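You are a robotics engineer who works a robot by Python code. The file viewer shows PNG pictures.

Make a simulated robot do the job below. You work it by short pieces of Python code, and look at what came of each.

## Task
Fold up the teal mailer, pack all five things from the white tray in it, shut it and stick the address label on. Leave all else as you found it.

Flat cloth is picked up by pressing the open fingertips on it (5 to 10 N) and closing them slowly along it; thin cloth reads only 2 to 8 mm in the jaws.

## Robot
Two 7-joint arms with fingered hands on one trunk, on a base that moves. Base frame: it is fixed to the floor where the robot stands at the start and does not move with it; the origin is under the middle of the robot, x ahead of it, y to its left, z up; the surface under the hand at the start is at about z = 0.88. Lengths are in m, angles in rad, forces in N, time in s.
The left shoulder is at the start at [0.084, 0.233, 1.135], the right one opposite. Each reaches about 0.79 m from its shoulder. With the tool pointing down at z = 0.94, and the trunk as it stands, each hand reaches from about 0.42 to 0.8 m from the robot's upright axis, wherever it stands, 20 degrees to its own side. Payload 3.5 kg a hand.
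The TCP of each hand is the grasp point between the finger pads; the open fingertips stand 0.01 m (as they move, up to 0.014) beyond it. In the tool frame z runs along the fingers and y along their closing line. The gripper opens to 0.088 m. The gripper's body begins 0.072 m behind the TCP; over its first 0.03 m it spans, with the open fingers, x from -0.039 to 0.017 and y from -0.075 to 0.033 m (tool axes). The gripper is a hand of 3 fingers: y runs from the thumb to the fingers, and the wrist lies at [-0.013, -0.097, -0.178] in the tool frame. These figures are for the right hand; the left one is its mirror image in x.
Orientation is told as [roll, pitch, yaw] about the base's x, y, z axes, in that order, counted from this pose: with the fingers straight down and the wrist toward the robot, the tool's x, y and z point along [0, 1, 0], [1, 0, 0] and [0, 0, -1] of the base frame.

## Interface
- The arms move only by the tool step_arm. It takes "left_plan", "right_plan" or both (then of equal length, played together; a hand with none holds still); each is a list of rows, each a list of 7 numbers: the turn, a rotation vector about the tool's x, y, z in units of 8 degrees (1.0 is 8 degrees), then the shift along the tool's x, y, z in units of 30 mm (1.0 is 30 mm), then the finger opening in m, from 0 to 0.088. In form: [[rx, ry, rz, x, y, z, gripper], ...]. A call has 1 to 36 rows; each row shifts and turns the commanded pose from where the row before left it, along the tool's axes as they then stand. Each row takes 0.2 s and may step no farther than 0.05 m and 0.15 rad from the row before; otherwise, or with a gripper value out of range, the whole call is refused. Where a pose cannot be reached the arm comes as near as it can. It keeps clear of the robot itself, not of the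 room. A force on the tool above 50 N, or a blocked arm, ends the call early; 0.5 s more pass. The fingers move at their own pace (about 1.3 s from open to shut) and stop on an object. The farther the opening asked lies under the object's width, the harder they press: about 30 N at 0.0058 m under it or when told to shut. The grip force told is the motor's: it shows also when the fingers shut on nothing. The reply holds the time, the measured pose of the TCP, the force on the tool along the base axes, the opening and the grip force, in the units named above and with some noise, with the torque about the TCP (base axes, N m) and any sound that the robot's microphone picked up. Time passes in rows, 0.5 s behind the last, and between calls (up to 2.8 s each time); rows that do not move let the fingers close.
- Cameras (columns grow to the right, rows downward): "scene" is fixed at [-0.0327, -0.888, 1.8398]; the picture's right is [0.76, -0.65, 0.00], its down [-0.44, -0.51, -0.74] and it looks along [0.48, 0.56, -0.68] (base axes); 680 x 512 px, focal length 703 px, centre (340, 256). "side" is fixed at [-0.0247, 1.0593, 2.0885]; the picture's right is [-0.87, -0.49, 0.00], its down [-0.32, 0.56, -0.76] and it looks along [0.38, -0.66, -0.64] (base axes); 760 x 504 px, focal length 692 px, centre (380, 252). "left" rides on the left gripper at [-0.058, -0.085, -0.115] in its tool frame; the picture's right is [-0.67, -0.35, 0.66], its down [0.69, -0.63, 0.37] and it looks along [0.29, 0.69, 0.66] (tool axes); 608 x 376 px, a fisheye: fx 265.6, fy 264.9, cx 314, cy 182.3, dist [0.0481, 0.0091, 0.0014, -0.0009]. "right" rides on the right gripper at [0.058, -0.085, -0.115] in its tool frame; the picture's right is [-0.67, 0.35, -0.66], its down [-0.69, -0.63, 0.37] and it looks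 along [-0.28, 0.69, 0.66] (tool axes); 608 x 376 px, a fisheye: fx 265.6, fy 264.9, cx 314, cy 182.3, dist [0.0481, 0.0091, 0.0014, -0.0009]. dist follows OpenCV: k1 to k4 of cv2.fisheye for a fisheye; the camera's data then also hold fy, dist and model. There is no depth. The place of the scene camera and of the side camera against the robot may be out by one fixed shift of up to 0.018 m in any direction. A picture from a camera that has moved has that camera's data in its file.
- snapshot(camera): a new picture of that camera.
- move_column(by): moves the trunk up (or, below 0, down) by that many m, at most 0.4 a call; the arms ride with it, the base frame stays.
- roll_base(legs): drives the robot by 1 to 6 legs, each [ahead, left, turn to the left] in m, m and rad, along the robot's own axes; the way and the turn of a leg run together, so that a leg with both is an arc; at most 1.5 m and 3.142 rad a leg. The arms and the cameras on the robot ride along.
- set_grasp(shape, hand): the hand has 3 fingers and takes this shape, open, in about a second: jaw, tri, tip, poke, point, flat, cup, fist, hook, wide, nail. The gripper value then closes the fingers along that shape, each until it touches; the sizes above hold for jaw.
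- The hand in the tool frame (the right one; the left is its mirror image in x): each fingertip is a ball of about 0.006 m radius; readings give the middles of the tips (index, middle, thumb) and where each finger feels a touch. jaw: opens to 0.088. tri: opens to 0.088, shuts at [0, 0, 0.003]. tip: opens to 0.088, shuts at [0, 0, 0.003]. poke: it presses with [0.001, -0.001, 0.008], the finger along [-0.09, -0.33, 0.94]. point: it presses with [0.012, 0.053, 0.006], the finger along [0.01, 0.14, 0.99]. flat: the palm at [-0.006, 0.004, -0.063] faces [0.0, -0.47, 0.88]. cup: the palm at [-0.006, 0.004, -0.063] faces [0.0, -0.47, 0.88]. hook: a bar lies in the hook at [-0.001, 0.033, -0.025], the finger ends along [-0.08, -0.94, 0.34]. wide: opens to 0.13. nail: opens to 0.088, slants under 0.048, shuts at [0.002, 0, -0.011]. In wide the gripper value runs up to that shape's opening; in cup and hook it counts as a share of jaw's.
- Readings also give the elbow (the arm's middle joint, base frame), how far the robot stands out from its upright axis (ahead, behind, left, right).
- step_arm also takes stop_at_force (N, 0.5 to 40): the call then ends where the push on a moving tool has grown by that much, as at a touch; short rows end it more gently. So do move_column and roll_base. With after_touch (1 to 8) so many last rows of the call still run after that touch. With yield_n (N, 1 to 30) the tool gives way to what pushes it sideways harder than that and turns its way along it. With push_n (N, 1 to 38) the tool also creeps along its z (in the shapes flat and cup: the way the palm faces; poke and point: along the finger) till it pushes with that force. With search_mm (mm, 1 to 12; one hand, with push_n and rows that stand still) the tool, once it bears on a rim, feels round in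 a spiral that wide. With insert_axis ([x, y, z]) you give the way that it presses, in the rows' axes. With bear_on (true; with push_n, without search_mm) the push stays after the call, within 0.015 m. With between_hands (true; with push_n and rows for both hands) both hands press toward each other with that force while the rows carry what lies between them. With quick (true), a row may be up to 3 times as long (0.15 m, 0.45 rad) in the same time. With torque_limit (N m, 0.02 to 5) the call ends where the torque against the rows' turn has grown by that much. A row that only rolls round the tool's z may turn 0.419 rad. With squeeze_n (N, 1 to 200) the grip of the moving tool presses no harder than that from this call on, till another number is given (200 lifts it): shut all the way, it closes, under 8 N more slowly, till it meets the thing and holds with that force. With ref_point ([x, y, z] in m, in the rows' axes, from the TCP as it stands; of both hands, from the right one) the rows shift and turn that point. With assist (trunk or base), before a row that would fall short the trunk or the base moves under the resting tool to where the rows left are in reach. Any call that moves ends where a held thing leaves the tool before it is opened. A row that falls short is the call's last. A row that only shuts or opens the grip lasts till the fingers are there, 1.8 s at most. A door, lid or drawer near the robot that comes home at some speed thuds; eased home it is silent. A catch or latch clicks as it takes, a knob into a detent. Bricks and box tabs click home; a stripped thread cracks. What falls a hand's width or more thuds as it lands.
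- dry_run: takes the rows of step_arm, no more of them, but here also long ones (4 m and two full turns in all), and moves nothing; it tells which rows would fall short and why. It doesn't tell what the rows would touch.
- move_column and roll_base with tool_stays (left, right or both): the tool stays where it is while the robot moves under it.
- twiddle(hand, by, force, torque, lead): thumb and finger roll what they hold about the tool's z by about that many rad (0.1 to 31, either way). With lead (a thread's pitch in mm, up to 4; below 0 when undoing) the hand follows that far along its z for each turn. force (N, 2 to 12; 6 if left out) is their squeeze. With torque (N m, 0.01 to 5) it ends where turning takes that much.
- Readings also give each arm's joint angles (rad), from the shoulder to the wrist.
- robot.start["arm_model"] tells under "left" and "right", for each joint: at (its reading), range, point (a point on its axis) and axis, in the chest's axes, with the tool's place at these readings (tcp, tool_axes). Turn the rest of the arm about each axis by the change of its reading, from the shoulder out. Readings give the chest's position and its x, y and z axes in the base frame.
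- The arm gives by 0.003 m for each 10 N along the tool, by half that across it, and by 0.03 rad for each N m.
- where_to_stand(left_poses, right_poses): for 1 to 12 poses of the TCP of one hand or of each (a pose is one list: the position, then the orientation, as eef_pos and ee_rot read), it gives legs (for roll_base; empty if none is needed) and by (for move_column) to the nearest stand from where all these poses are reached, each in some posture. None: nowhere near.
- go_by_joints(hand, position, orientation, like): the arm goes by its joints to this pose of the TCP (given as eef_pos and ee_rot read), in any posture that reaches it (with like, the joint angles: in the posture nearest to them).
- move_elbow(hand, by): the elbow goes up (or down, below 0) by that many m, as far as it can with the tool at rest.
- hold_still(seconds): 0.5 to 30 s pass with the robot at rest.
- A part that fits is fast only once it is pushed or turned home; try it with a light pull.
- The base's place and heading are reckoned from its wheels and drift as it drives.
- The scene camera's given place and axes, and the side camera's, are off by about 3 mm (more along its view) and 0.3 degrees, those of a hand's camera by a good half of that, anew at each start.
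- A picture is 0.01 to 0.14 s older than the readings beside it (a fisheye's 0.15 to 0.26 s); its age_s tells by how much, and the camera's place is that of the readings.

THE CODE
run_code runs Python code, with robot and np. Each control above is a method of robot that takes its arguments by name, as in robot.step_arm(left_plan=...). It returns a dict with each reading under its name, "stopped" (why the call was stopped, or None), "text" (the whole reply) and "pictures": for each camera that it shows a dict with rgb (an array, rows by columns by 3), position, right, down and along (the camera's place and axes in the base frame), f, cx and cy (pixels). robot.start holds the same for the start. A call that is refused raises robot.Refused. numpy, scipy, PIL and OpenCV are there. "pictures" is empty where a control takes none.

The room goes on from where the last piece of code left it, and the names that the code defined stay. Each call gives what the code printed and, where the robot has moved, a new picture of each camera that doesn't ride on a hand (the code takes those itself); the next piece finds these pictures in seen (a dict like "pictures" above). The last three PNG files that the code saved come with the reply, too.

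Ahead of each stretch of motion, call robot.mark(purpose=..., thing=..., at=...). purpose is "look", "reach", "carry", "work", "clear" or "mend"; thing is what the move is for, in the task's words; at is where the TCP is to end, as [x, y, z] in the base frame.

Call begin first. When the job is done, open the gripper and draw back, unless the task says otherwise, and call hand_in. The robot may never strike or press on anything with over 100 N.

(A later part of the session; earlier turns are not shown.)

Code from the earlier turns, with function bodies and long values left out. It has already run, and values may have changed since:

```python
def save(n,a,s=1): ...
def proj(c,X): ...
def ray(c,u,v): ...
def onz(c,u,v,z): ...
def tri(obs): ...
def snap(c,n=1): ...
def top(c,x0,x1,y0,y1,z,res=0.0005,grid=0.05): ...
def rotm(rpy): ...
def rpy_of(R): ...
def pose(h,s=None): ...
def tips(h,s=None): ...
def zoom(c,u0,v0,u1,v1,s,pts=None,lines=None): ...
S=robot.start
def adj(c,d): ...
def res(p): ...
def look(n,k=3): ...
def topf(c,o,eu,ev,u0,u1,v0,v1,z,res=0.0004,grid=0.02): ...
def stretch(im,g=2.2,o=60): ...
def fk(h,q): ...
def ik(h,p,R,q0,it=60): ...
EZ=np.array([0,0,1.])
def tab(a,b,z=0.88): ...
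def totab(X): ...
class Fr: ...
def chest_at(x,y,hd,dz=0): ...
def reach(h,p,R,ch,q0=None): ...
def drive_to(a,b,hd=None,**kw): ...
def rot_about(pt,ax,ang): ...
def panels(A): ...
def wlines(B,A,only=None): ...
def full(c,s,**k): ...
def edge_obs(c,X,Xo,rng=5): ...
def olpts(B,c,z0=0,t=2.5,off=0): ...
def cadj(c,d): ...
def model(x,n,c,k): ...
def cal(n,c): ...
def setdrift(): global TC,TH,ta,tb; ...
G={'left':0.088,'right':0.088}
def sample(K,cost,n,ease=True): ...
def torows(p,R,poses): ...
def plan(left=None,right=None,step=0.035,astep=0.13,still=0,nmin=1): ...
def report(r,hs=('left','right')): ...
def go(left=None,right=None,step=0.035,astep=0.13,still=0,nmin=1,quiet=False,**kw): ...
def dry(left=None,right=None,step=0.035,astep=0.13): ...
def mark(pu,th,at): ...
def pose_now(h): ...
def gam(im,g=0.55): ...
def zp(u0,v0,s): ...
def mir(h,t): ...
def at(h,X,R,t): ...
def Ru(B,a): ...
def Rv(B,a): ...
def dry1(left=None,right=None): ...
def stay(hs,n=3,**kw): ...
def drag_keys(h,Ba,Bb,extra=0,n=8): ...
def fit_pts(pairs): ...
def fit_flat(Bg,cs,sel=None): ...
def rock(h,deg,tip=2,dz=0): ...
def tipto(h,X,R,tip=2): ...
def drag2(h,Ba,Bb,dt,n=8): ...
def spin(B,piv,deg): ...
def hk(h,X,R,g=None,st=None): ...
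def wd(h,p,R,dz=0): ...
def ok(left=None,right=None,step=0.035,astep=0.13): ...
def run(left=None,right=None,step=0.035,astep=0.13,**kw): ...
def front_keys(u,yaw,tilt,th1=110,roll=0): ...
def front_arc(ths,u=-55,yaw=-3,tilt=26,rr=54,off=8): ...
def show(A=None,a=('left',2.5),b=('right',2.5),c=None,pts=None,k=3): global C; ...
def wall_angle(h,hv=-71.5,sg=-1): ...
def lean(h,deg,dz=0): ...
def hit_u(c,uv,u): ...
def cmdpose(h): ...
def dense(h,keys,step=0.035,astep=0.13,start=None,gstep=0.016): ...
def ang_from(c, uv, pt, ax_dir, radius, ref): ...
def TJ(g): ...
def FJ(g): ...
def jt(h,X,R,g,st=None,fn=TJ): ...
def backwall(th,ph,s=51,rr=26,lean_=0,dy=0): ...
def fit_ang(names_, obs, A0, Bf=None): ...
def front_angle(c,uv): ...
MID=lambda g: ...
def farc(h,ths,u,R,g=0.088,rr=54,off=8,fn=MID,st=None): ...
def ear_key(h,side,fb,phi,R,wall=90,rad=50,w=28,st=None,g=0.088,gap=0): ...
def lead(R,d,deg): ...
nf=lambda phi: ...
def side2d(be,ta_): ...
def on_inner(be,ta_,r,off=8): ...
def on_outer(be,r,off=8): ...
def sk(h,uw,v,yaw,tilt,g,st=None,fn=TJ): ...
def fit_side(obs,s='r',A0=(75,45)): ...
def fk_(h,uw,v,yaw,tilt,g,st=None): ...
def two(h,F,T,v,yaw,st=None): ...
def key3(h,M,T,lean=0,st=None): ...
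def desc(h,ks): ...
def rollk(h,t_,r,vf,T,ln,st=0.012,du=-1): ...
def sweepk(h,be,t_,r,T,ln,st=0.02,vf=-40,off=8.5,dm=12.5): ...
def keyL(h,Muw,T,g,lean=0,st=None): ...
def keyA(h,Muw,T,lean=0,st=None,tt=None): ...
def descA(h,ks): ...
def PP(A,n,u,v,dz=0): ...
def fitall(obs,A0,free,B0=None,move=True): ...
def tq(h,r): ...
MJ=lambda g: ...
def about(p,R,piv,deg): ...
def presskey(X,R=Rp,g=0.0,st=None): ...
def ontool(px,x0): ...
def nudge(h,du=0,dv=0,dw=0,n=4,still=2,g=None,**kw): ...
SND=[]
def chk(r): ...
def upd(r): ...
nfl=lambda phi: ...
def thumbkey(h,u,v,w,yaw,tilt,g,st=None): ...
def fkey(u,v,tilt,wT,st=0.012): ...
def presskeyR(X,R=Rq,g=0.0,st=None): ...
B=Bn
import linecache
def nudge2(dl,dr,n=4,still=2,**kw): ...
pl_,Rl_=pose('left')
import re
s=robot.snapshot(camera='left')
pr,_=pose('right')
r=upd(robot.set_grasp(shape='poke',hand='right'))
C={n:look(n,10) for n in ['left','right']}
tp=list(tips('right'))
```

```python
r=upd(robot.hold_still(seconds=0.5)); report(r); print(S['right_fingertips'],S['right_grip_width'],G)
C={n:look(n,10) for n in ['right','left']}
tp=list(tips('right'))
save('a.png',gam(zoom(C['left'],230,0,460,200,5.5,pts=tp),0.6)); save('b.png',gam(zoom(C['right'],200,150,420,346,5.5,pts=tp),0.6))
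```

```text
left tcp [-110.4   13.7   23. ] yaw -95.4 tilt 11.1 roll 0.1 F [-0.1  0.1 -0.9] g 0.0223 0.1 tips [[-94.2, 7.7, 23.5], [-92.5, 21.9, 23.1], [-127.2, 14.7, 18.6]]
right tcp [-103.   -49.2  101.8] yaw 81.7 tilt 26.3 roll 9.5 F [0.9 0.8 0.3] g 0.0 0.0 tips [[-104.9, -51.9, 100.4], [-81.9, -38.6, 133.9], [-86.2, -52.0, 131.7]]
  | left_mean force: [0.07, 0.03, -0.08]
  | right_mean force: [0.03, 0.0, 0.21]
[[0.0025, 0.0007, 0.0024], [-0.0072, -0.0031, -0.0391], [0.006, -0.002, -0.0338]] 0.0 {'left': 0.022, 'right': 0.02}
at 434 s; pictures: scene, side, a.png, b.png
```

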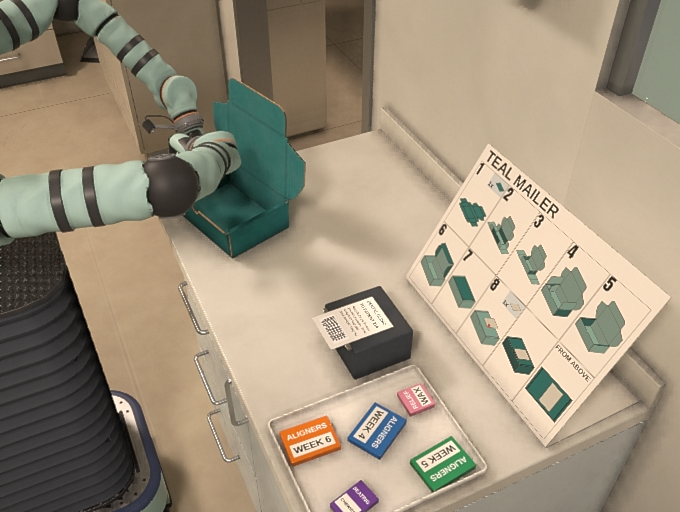

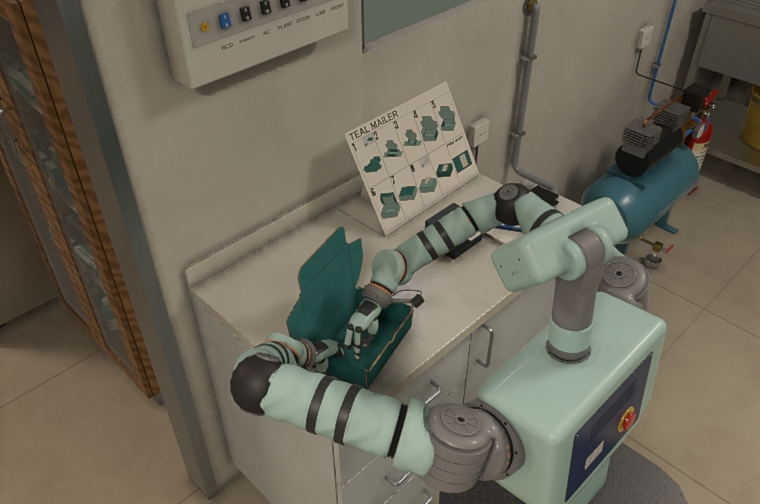

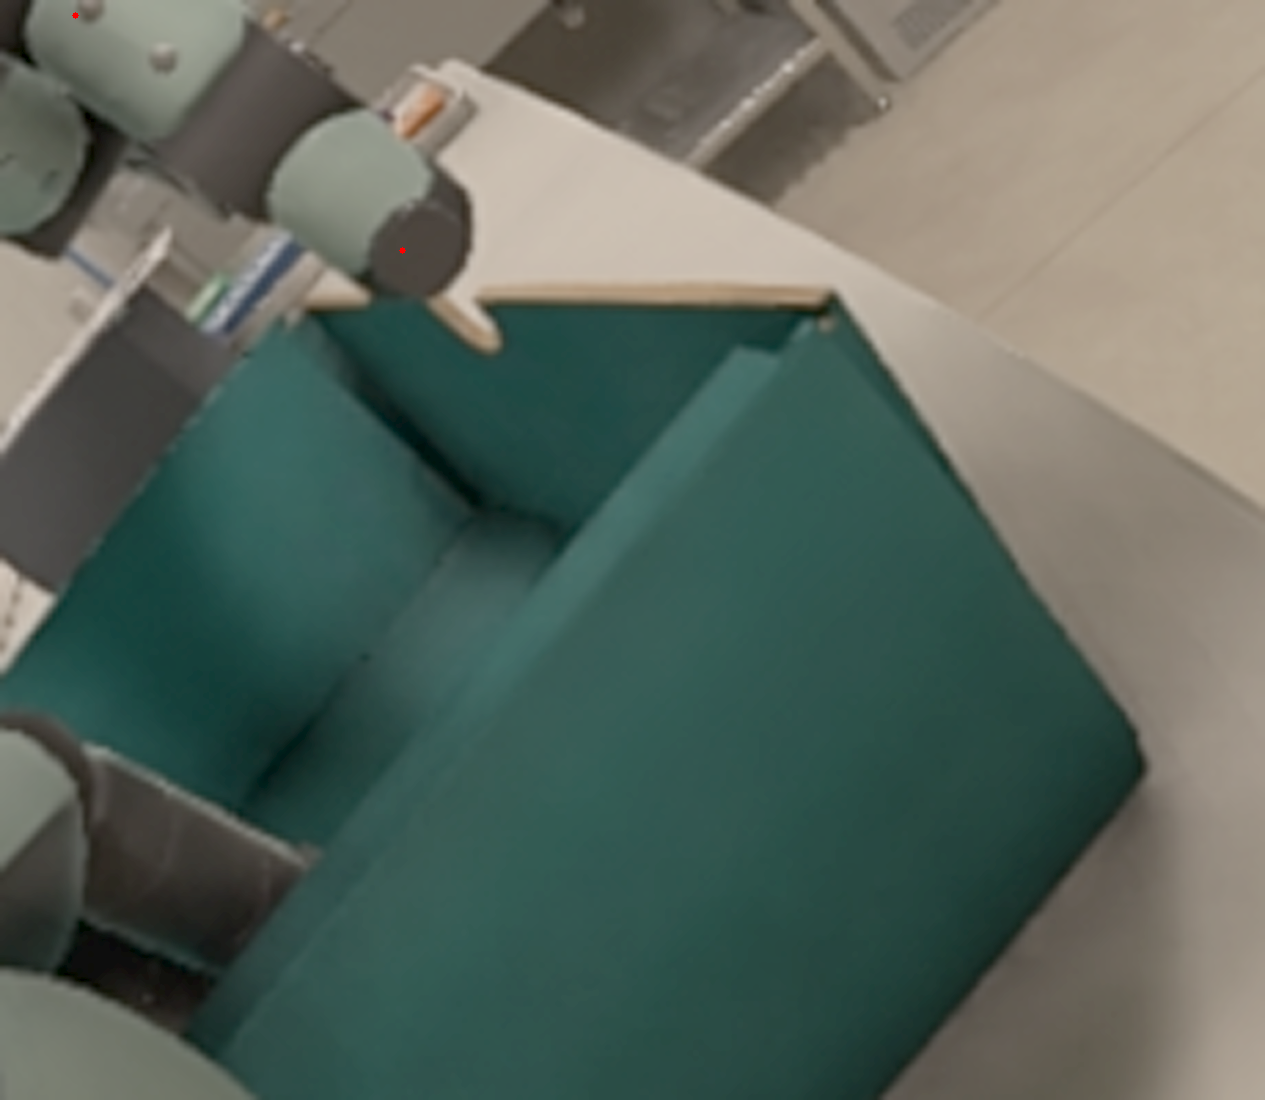

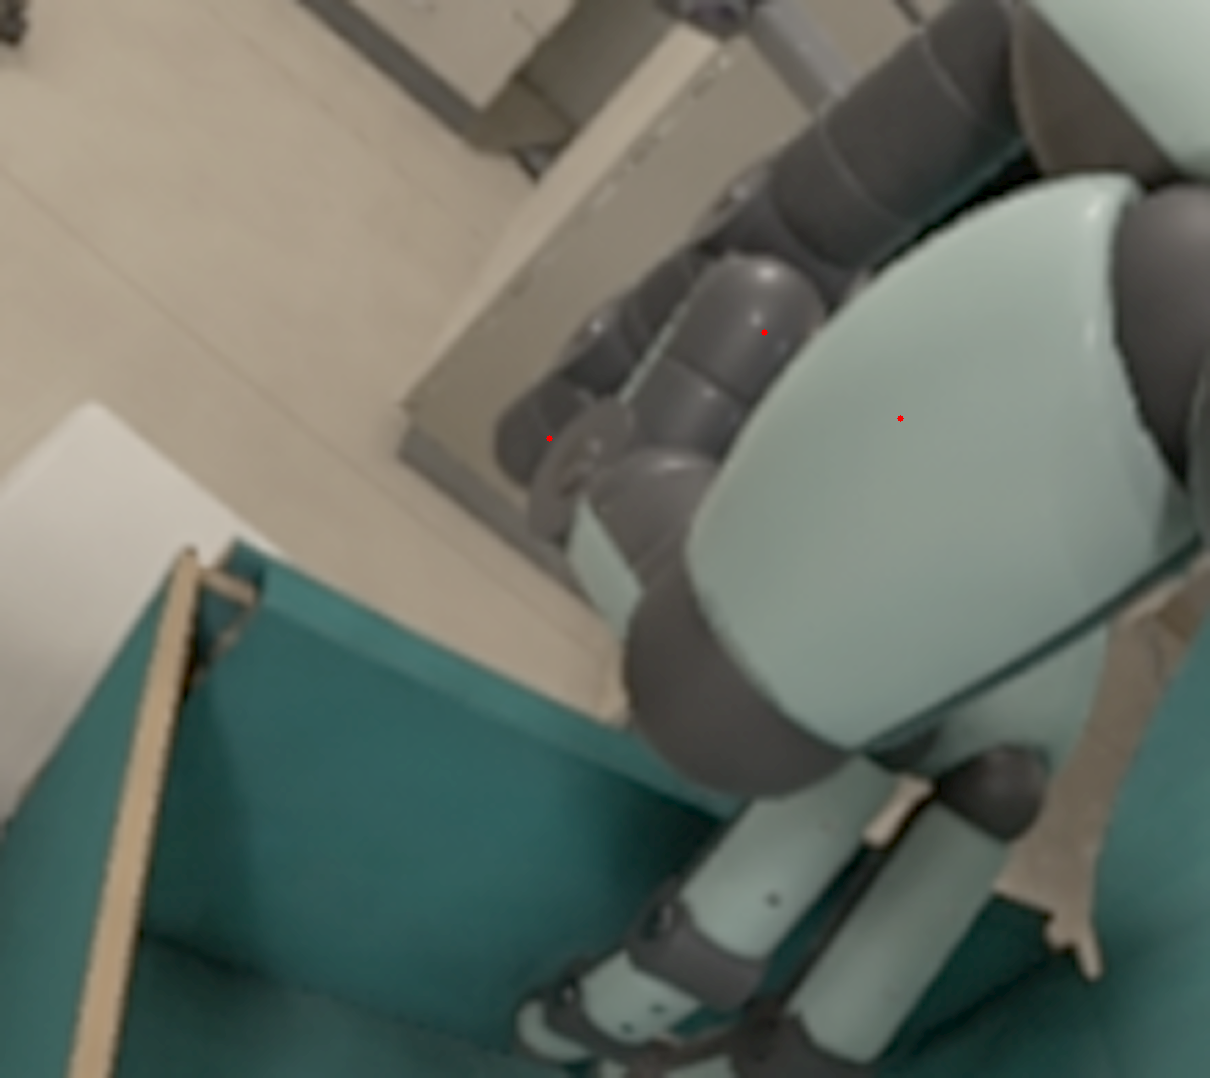

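```python
za=zp(230,0,5.5); zb=zp(200,150,5.5); cl,cr=C['left'],C['right']
def plane(c,pxs):
    ds=np.array([ray(c,*p)[1] for p in pxs]); n=np.linalg.svd(ds)[2][-1]; return n,n@ray(c,*pxs[0])[0]
def line2(c1,p1,c2,p2,vs):
    (n1,d1),(n2,d2)=plane(c1,p1),plane(c2,p2)
    return [B.inv(np.linalg.solve(np.array([n1,n2,B.v]),[d1,d2,B.v@B.p(0,v,0)])).round(1) for v in vs]
print('inner edge',line2(cl,[za(738,349),za(578,527),za(462,680),za(325,845)],cr,[zb(266,607),zb(430,680),zb(560,745),zb(700,810)],[-69,-45,0]))
print('outer edge',line2(cl,[za(795,355),za(640,545),za(470,752),za(232,1040)],cr,[zb(238,541),zb(430,632),zb(600,716)],[-69,-45,0]))
X=tri([(cl,*za(419,243)),(cr,*zb(541,437))]); print('tip',B.inv(X[0]),X[1])
X=tri([(cl,*za(738,349)),(cr,*zb(266,607))]); print('corner',B.inv(X[0]),X[1])
```

```text
inner edge [array([-94.6, -69. ,  69.8]), array([-95.9, -45. ,  69.8]), array([-98.3,  -0. ,  69.7])]
outer edge [array([-103.3,  -69. ,   68.6]), array([-104.9,  -45. ,   68.7]), array([-107.8,   -0. ,   69. ])]
tip [-104.9674  -52.8765   99.8457] [0.0002, 0.0002]
corner [-94.5887 -67.3695  69.6604] [0.0008, 0.0008]
at 434 s; pictures: none, as the robot has not moved
```

```python
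PK=np.array([0.0023,0.0005,0.0024])
Rk=B.R(85,21,6)
def pk(u,v,w,st=0.01): return (B.p(u,v,w)-Rk@PK,Rk,0.0,st)
mark('reach','teal mailer: top of the left side wall',pk(-96.8,-46,78)[0])
r=run(right=[pk(-97,-46,86),pk(-96.8,-46,78,0.005)],still=2); report(r,['left'])
C={n:look(n,6) for n in ['right','left']}
tp=list(tips('right'))
save('a.png',gam(zoom(C['left'],280,20,420,150,8,pts=tp),0.6)); save('b.png',gam(zoom(C['right'],230,170,370,300,8,pts=tp),0.6))
```

```text
right tcp [-93.5 -43.9  79.3] yaw 84.9 tilt 21.3 roll 6.0 F [-0.4 -0.2 -0.1] g 0.0 0.1 tips [[-95.1, -46.5, 77.6], [-75.8, -34.1, 113.7], [-79.7, -47.0, 110.4]]
  | left_mean force: [-0.15, 0.46, -0.28]
  | right_mean force: [-0.53, 0.14, 0.23]
  | right joints allow a turn about the tool's z of: [2.269, -6.283]
left tcp [-110.5   13.6   23. ] yaw -95.4 tilt 11.1 roll 0.1 F [ 0.4 -0.3 -0.9] g 0.0223 0.1 tips [[-94.2, 7.6, 23.5], [-92.6, 21.8, 23.1], [-127.3, 14.6, 18.6]]
  | left_mean force: [-0.15, 0.46, -0.28]
  | right_mean force: [-0.53, 0.14, 0.23]
  | right joints allow a turn about the tool's z of: [2.269, -6.283]
at 436 s; pictures: scene, side, a.png, b.png
```

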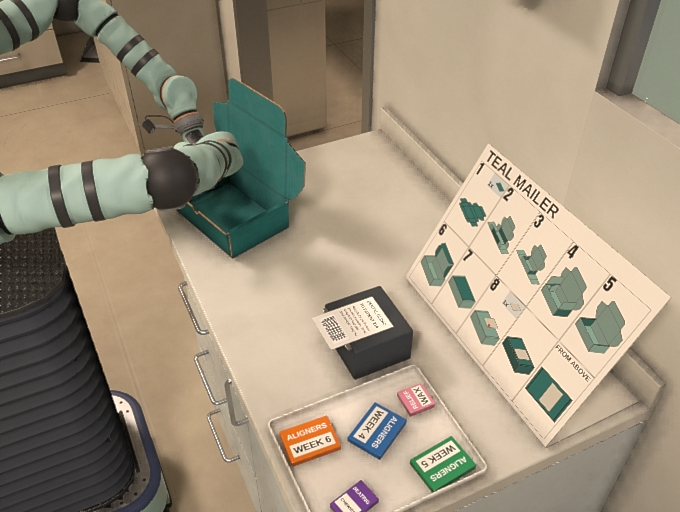

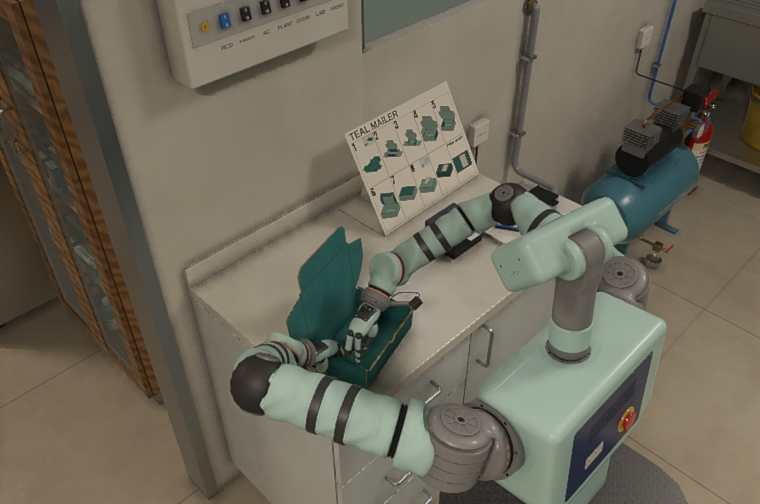

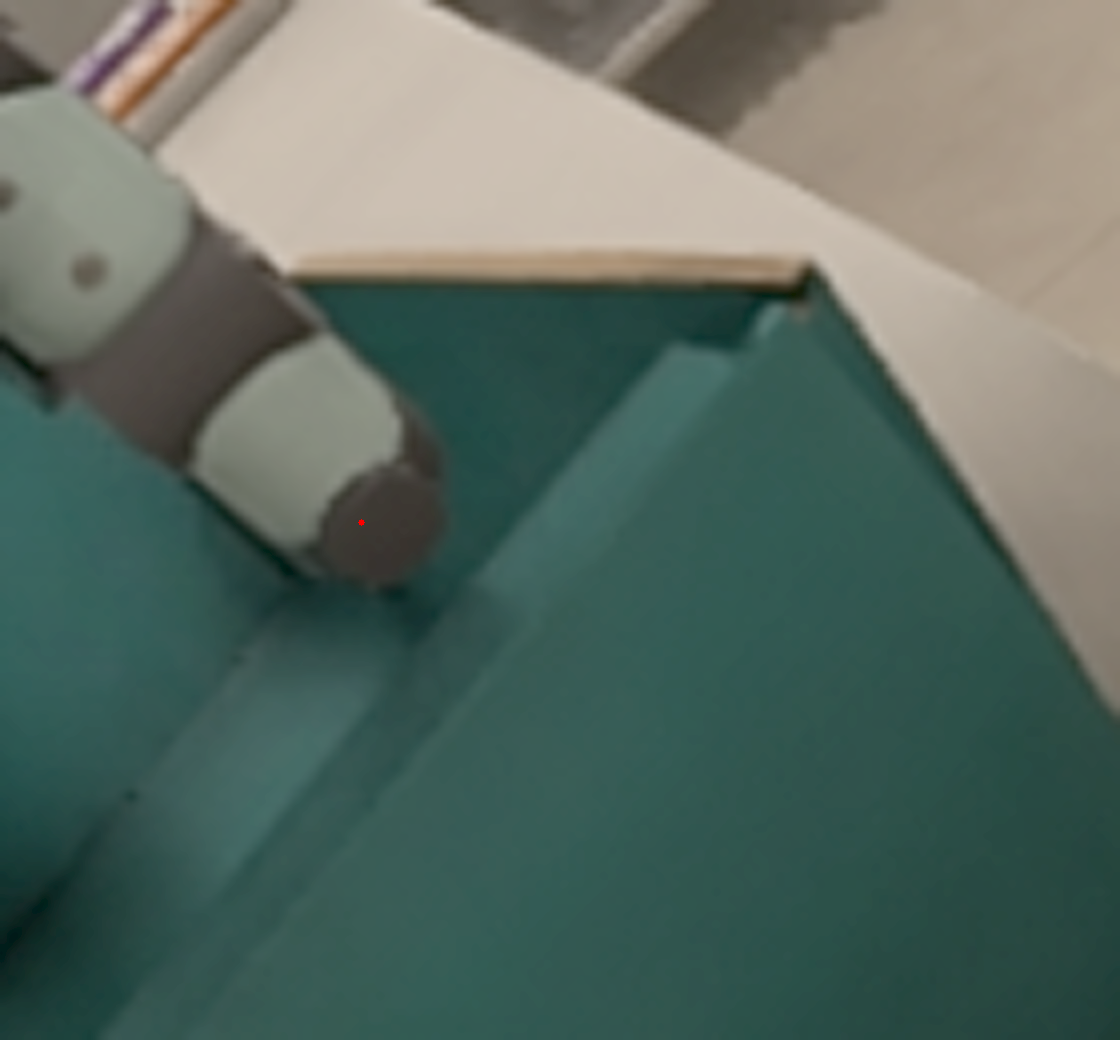

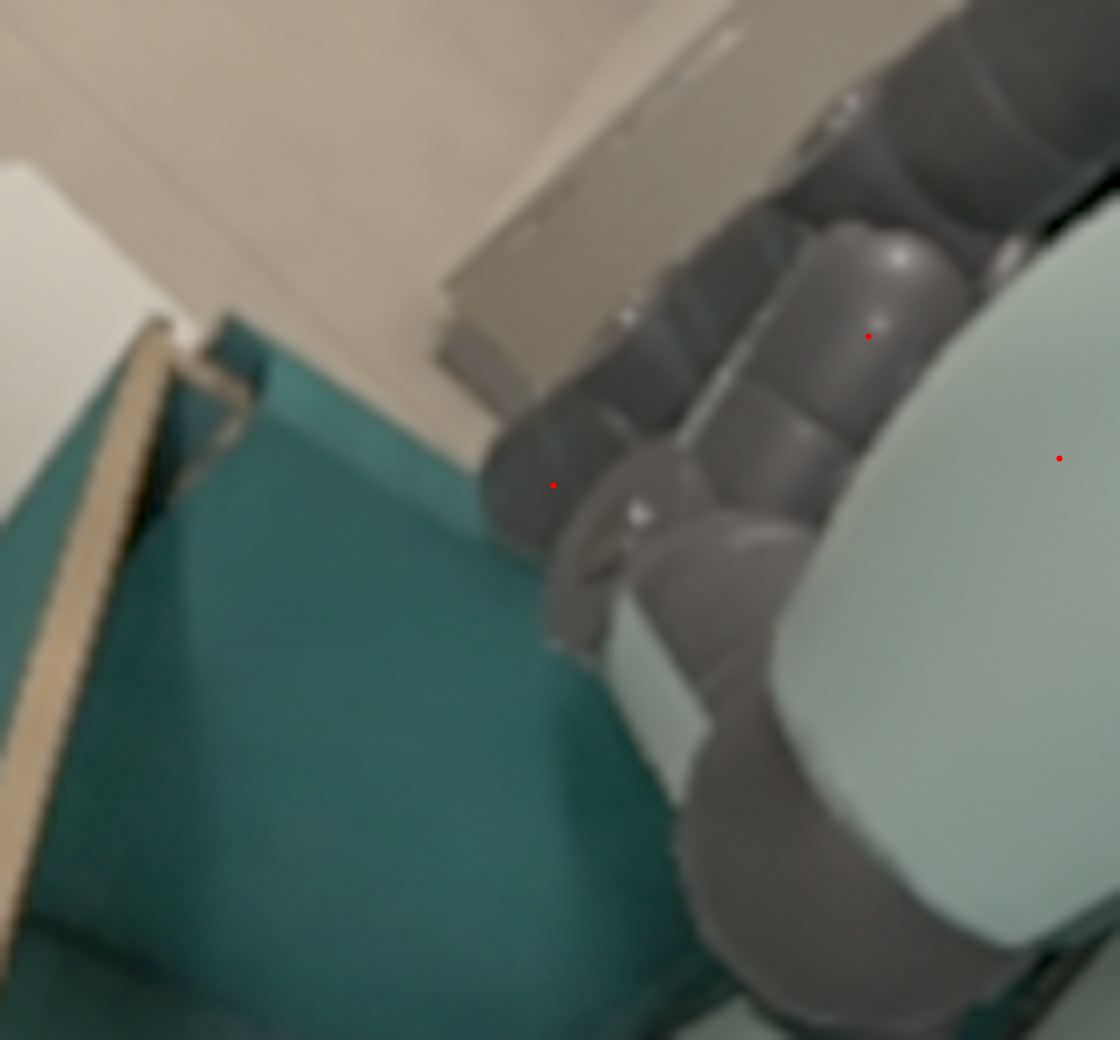

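```python
za=zp(280,20,8); zb=zp(230,170,8); cl,cr=C['left'],C['right']
E=line2(cl,[za(670,346),za(478,582),za(230,870),za(105,1030)],cr,[zb(263,410),zb(380,478),zb(490,543)],[-69,-46]); print(E)
X=B.inv(tri([(cl,*za(378,518)),(cr,*zb(548,478))])[0]); print('tip',X)
du=float(np.clip(E[1][0]-1.5-X[0],-4,4)); print(du)
pr,_=pose('right'); mark('work','teal mailer: press the left wall top down',pr-0.004*EZ)
r=nudge('right',du,0,-3,n=2,still=0)
r=nudge('right',0,0,-11,n=6,still=2); print(S.get('right_touch'))
C={n:look(n,6) for n in ['right','left']}
tp=list(tips('right'))
save('a.png',gam(zoom(C['left'],280,20,420,150,8,pts=tp),0.6)); save('b.png',gam(zoom(C['right'],230,170,370,300,8,pts=tp),0.6))
```

```text
[array([-93.4, -69. ,  69.2]), array([-95.6, -46. ,  69.6])]
tip [-95.8608 -47.0526  77.2933]
-1.2391830452083212
left tcp [-110.5   13.7   22.9] yaw -95.4 tilt 11.1 roll 0.1 F [-0.   0.1  0.1] g 0.0223 0.0 tips [[-94.3, 7.7, 23.4], [-92.6, 21.9, 23.0], [-127.3, 14.7, 18.5]]
right tcp [-95.4 -43.2  74.9] yaw 84.9 tilt 21.3 roll 6.0 F [-0.2 -0.2  0.3] g 0.0 0.0 tips [[-97.1, -45.8, 73.2], [-77.8, -33.5, 109.3], [-81.6, -46.4, 106.0]]
  | right joints allow a turn about the tool's z of: [2.269, -6.283]
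(array([-0. ,  0.1,  0.1]), array([-0.03, -0.01,  0.01])) (array([-0.2, -0.2,  0.3]), array([-0.01, -0.  ,  0.02]))
left tcp [-108.9   12.5   24.2] yaw -95.4 tilt 11.0 roll 0.1 F [ 0.3  0.4 -1. ] g 0.0223 0.1 tips [[-92.7, 6.5, 24.7], [-91.1, 20.7, 24.3], [-125.8, 13.5, 19.8]]
right tcp [-94.9 -43.4  73.6] yaw 85.0 tilt 21.7 roll 5.8 F [ 1.5 -1.7 23.2] g 0.0 0.1 tips [[-96.6, -45.9, 71.9], [-77.0, -33.8, 107.9], [-79.7, -46.8, 104.7]]
  | left_mean force: [-0.02, 0.02, 0.09]
  | right_mean force: [-0.57, -1.94, 22.74]
  | right_touch: [[-0.0018, 0.0034, 0.008], -, -]
  | right joints allow a turn about the tool's z of: [2.793, -6.283]
(array([-0. , -0. ,  0.1]), array([-0.03,  0.02, -0.03])) (array([ 2. , -0.5, 22.7]), array([0.03, 0.16, 0.02]))
[[-0.0018, 0.0034, 0.008], None, None]
at 438 s; pictures: scene, side, a.png, b.png
```

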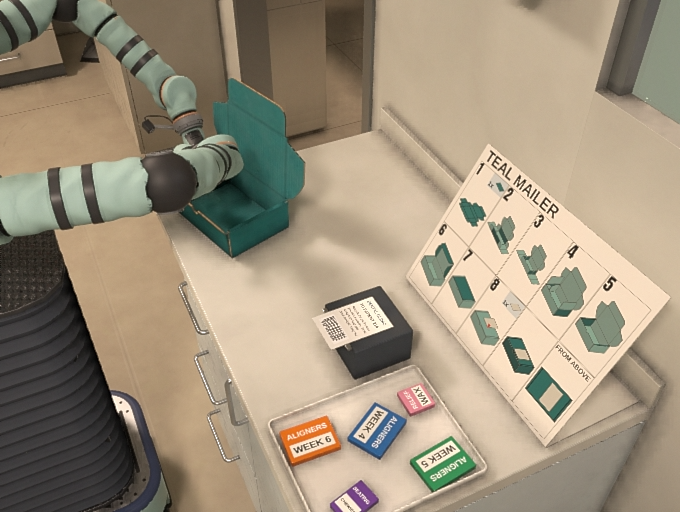

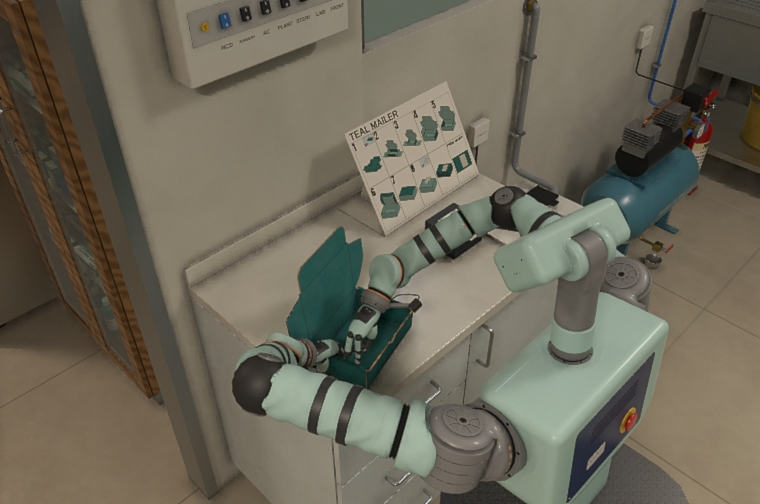

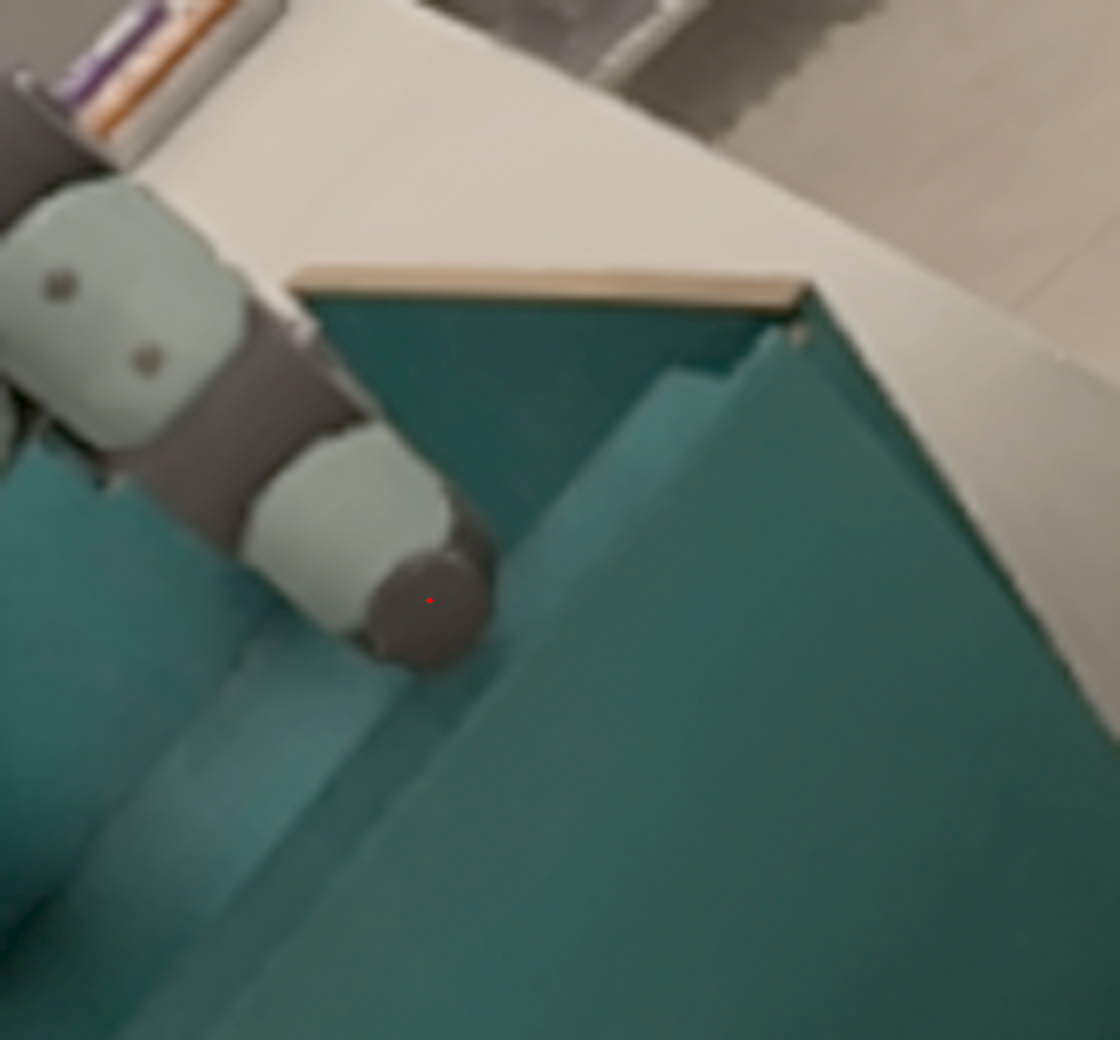

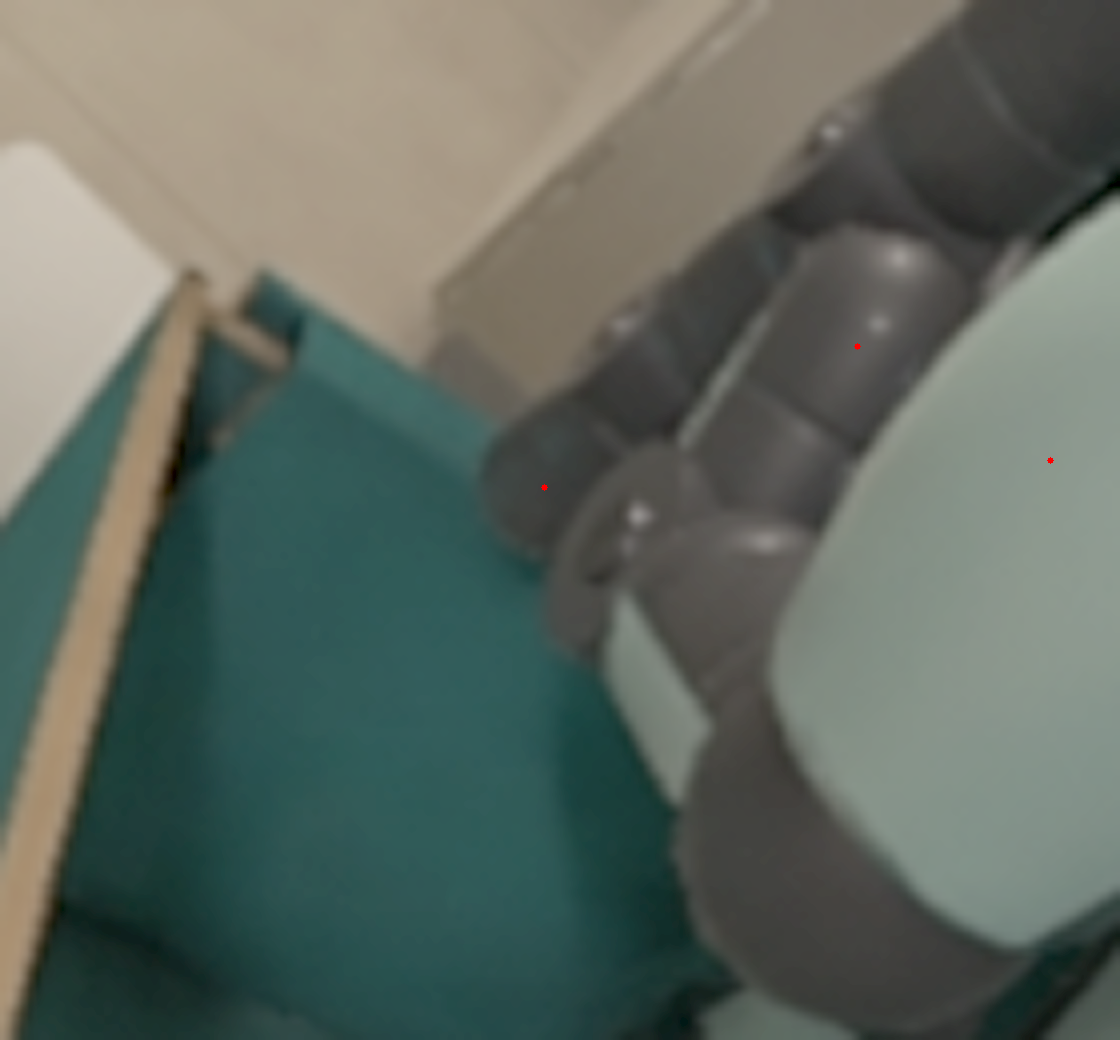

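```python
pr,Rr_=pose('right'); mark('work','teal mailer: press the left wall top down',pr+0.004*B.u)
def rows(h,ds,g=None):
    R=pose(h)[1]; g=G[h] if g is None else g
    return [[0,0,0,*(R.T@(B.u*a+B.v*b+EZ*c)/30),g] for a,b,c in ds]
r=upd(robot.step_arm(right_plan=rows('right',[(0,0,6),(0.5,0,5.5),(3,0,0),(0,0,-2)]+[(0,0,-2.3)]*5+[(0,0,0)]*2))); report(r); print(tq('right',r))
C={n:look(n,6) for n in ['right','left']}
tp=list(tips('right'))
save('a.png',gam(zoom(C['left'],280,20,420,150,8,pts=tp),0.6)); save('b.png',gam(zoom(C['right'],230,170,370,300,8,pts=tp),0.6))
```

```text
left tcp [-110.    13.8   24.7] yaw -95.4 tilt 11.1 roll 0.1 F [ 1.1 -1.2 -1.4] g 0.0223 0.1 tips [[-93.8, 7.7, 25.2], [-92.1, 21.9, 24.8], [-126.8, 14.7, 20.3]]
right tcp [-92.1 -43.4  64.2] yaw 85.0 tilt 21.2 roll 5.9 F [-0.1 -0.3  0.7] g 0.0 0.1 tips [[-93.7, -46.0, 62.5], [-74.5, -33.7, 98.6], [-77.2, -46.8, 95.4]]
  | left_mean force: [0.14, 0.26, 0.15]
  | right_mean force: [-0.05, 0.0, -0.12]
  | right joints allow a turn about the tool's z of: [3.142, -6.283]
(array([ 0. , -0. , -0.1]), array([0.01, 0.02, 0.  ]))
at 441 s; pictures: scene, side, a.png, b.png
```

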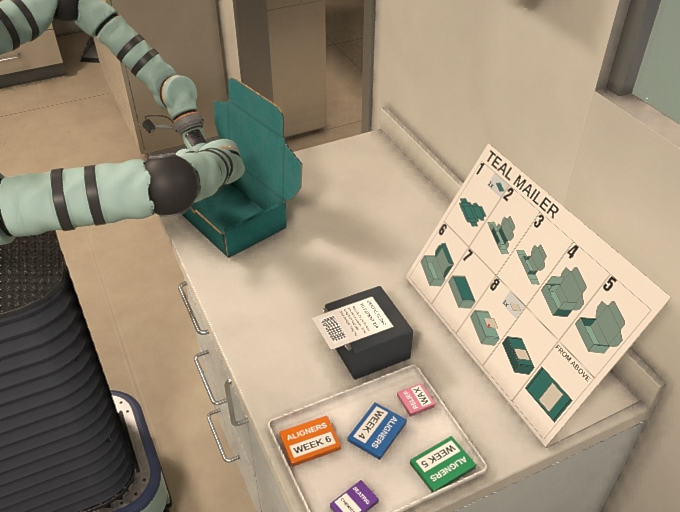

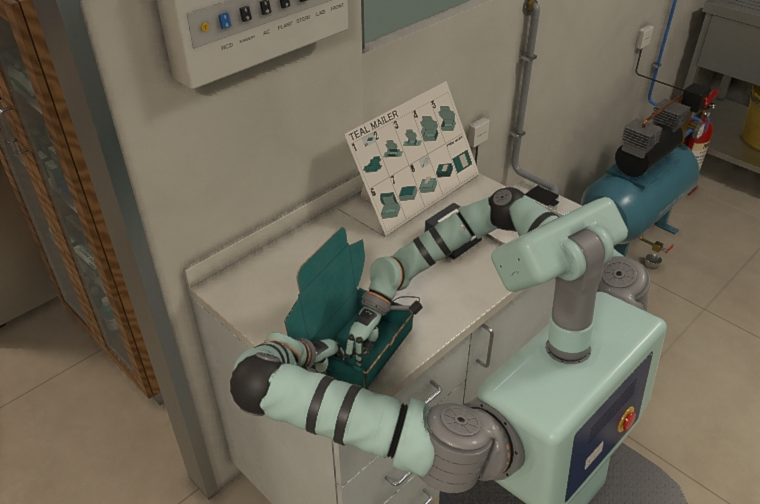

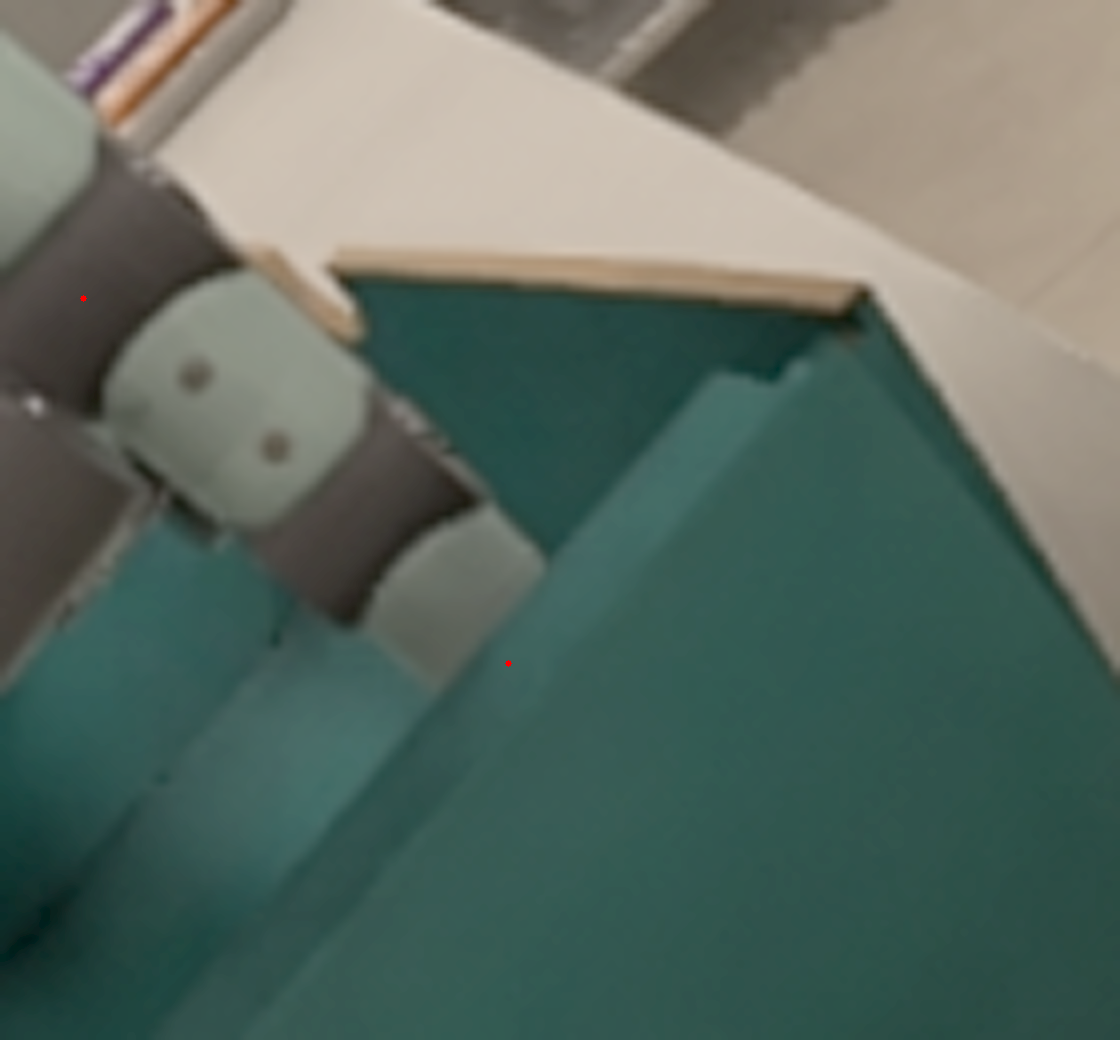

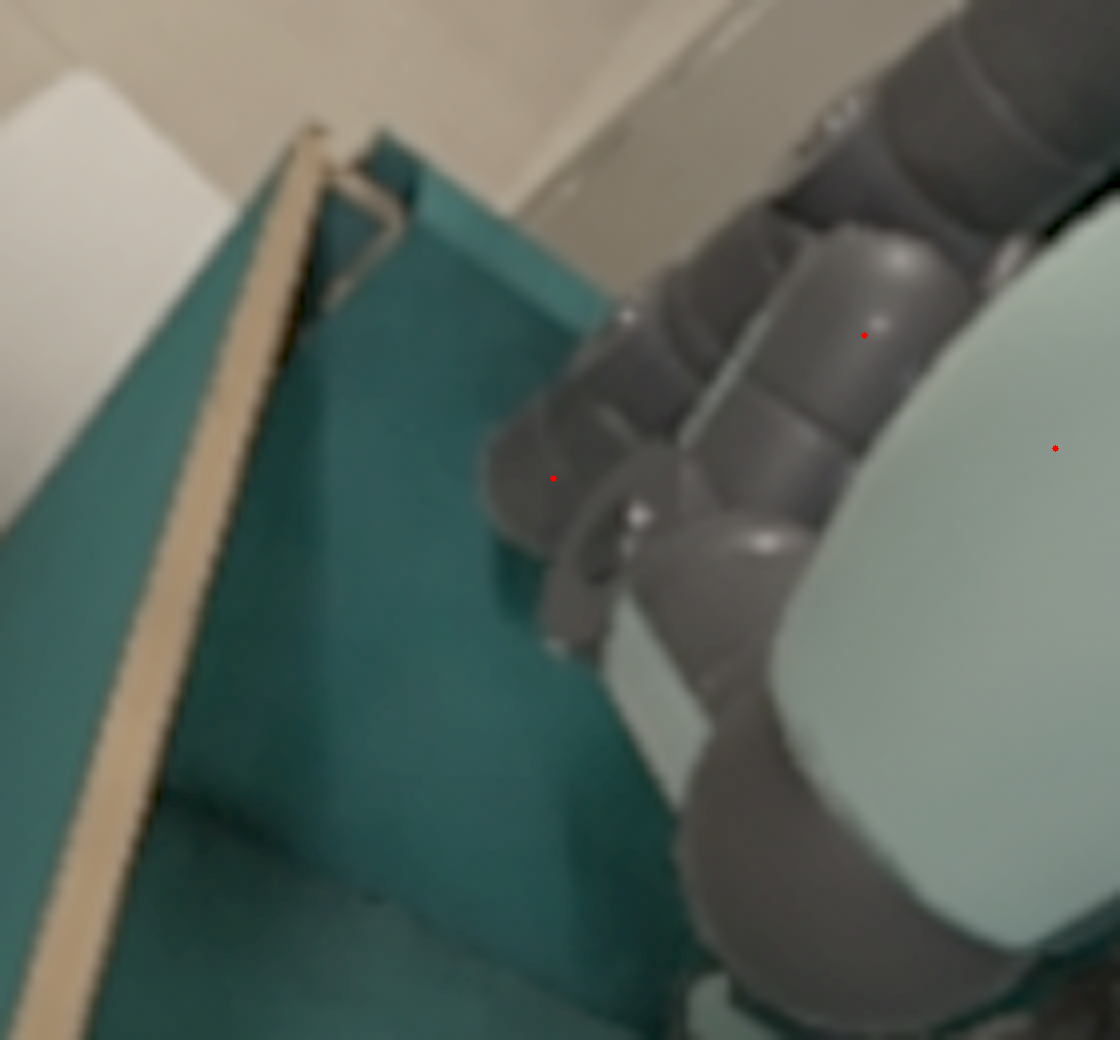

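```python
pr,Rr_=pose('right')
kr=[(pr+0.003*B.u+0.012*EZ,Rr_,0.0,0.012),(B.p(-86,-48,88),B.R(86,20,5),0.0,0.015)]
mark('mend','teal mailer: top of the left side wall',kr[-1][0])
r=run(right=kr)
r=upd(robot.set_grasp(shape='fist',hand='right'))
G['left']=0.0
r=stay(['left'],6,squeeze_n=5); report(r,['right']); print(S['right_fingertips'])
C={n:look(n,6) for n in ['right','left']}
tp=list(tips('right'))
save('a.png',gam(zoom(C['left'],230,0,420,170,6,pts=tp),0.6)); save('b.png',gam(zoom(C['right'],210,150,400,320,6,pts=tp),0.6))
```

```text
right tcp [-83.2 -47.9  88.8] yaw 85.8 tilt 19.9 roll 4.9 F [-0.2  0.5 -0.4] g 0.0 0.0 tips [[-84.8, -50.5, 87.0], [-66.5, -38.6, 123.8], [-69.0, -51.6, 120.3]]
  | right joints allow a turn about the tool's z of: [2.094, -6.283]
left tcp [-110.    13.9   24.5] yaw -95.4 tilt 11.0 roll 0.1 F [-0.   0.4  0.1] g 0.0056 5.2 tips [[-101.0, 8.3, 23.4], [-100.9, 22.3, 23.6], [-119.1, 14.9, 19.7]]
  | left_mean force: [0.13, 0.12, 0.18]
  | left_touch: [[-0.0053, 0.005, 0.0035], [0.0081, 0.0028, 0.0017], [-0.0008, -0.0048, 0.0031]]
  | right_mean force: [0.02, -0.17, -0.1]
  | left joints allow a turn about the tool's z of: [2.967, -1.92]
right tcp [-83.3 -47.7  88.6] yaw 85.8 tilt 19.9 roll 5.2 F [-1.  -0.5 -0.5] g 0.0 0.2 tips [[-62.7, -49.8, 132.1], [-61.3, -36.9, 132.0], [-92.9, -61.5, 111.5]]
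  | left_mean force: [0.13, 0.12, 0.18]
  | left_touch: [[-0.0053, 0.005, 0.0035], [0.0081, 0.0028, 0.0017], [-0.0008, -0.0048, 0.0031]]
  | right_mean force: [0.02, -0.17, -0.1]
  | left joints allow a turn about the tool's z of: [2.967, -1.92]
[[0.0049, -0.0046, -0.0477], [-0.008, -0.0051, -0.0489], [0.0161, 0.0158, -0.0172]]
at 445 s; pictures: scene, side, a.png, b.png
```

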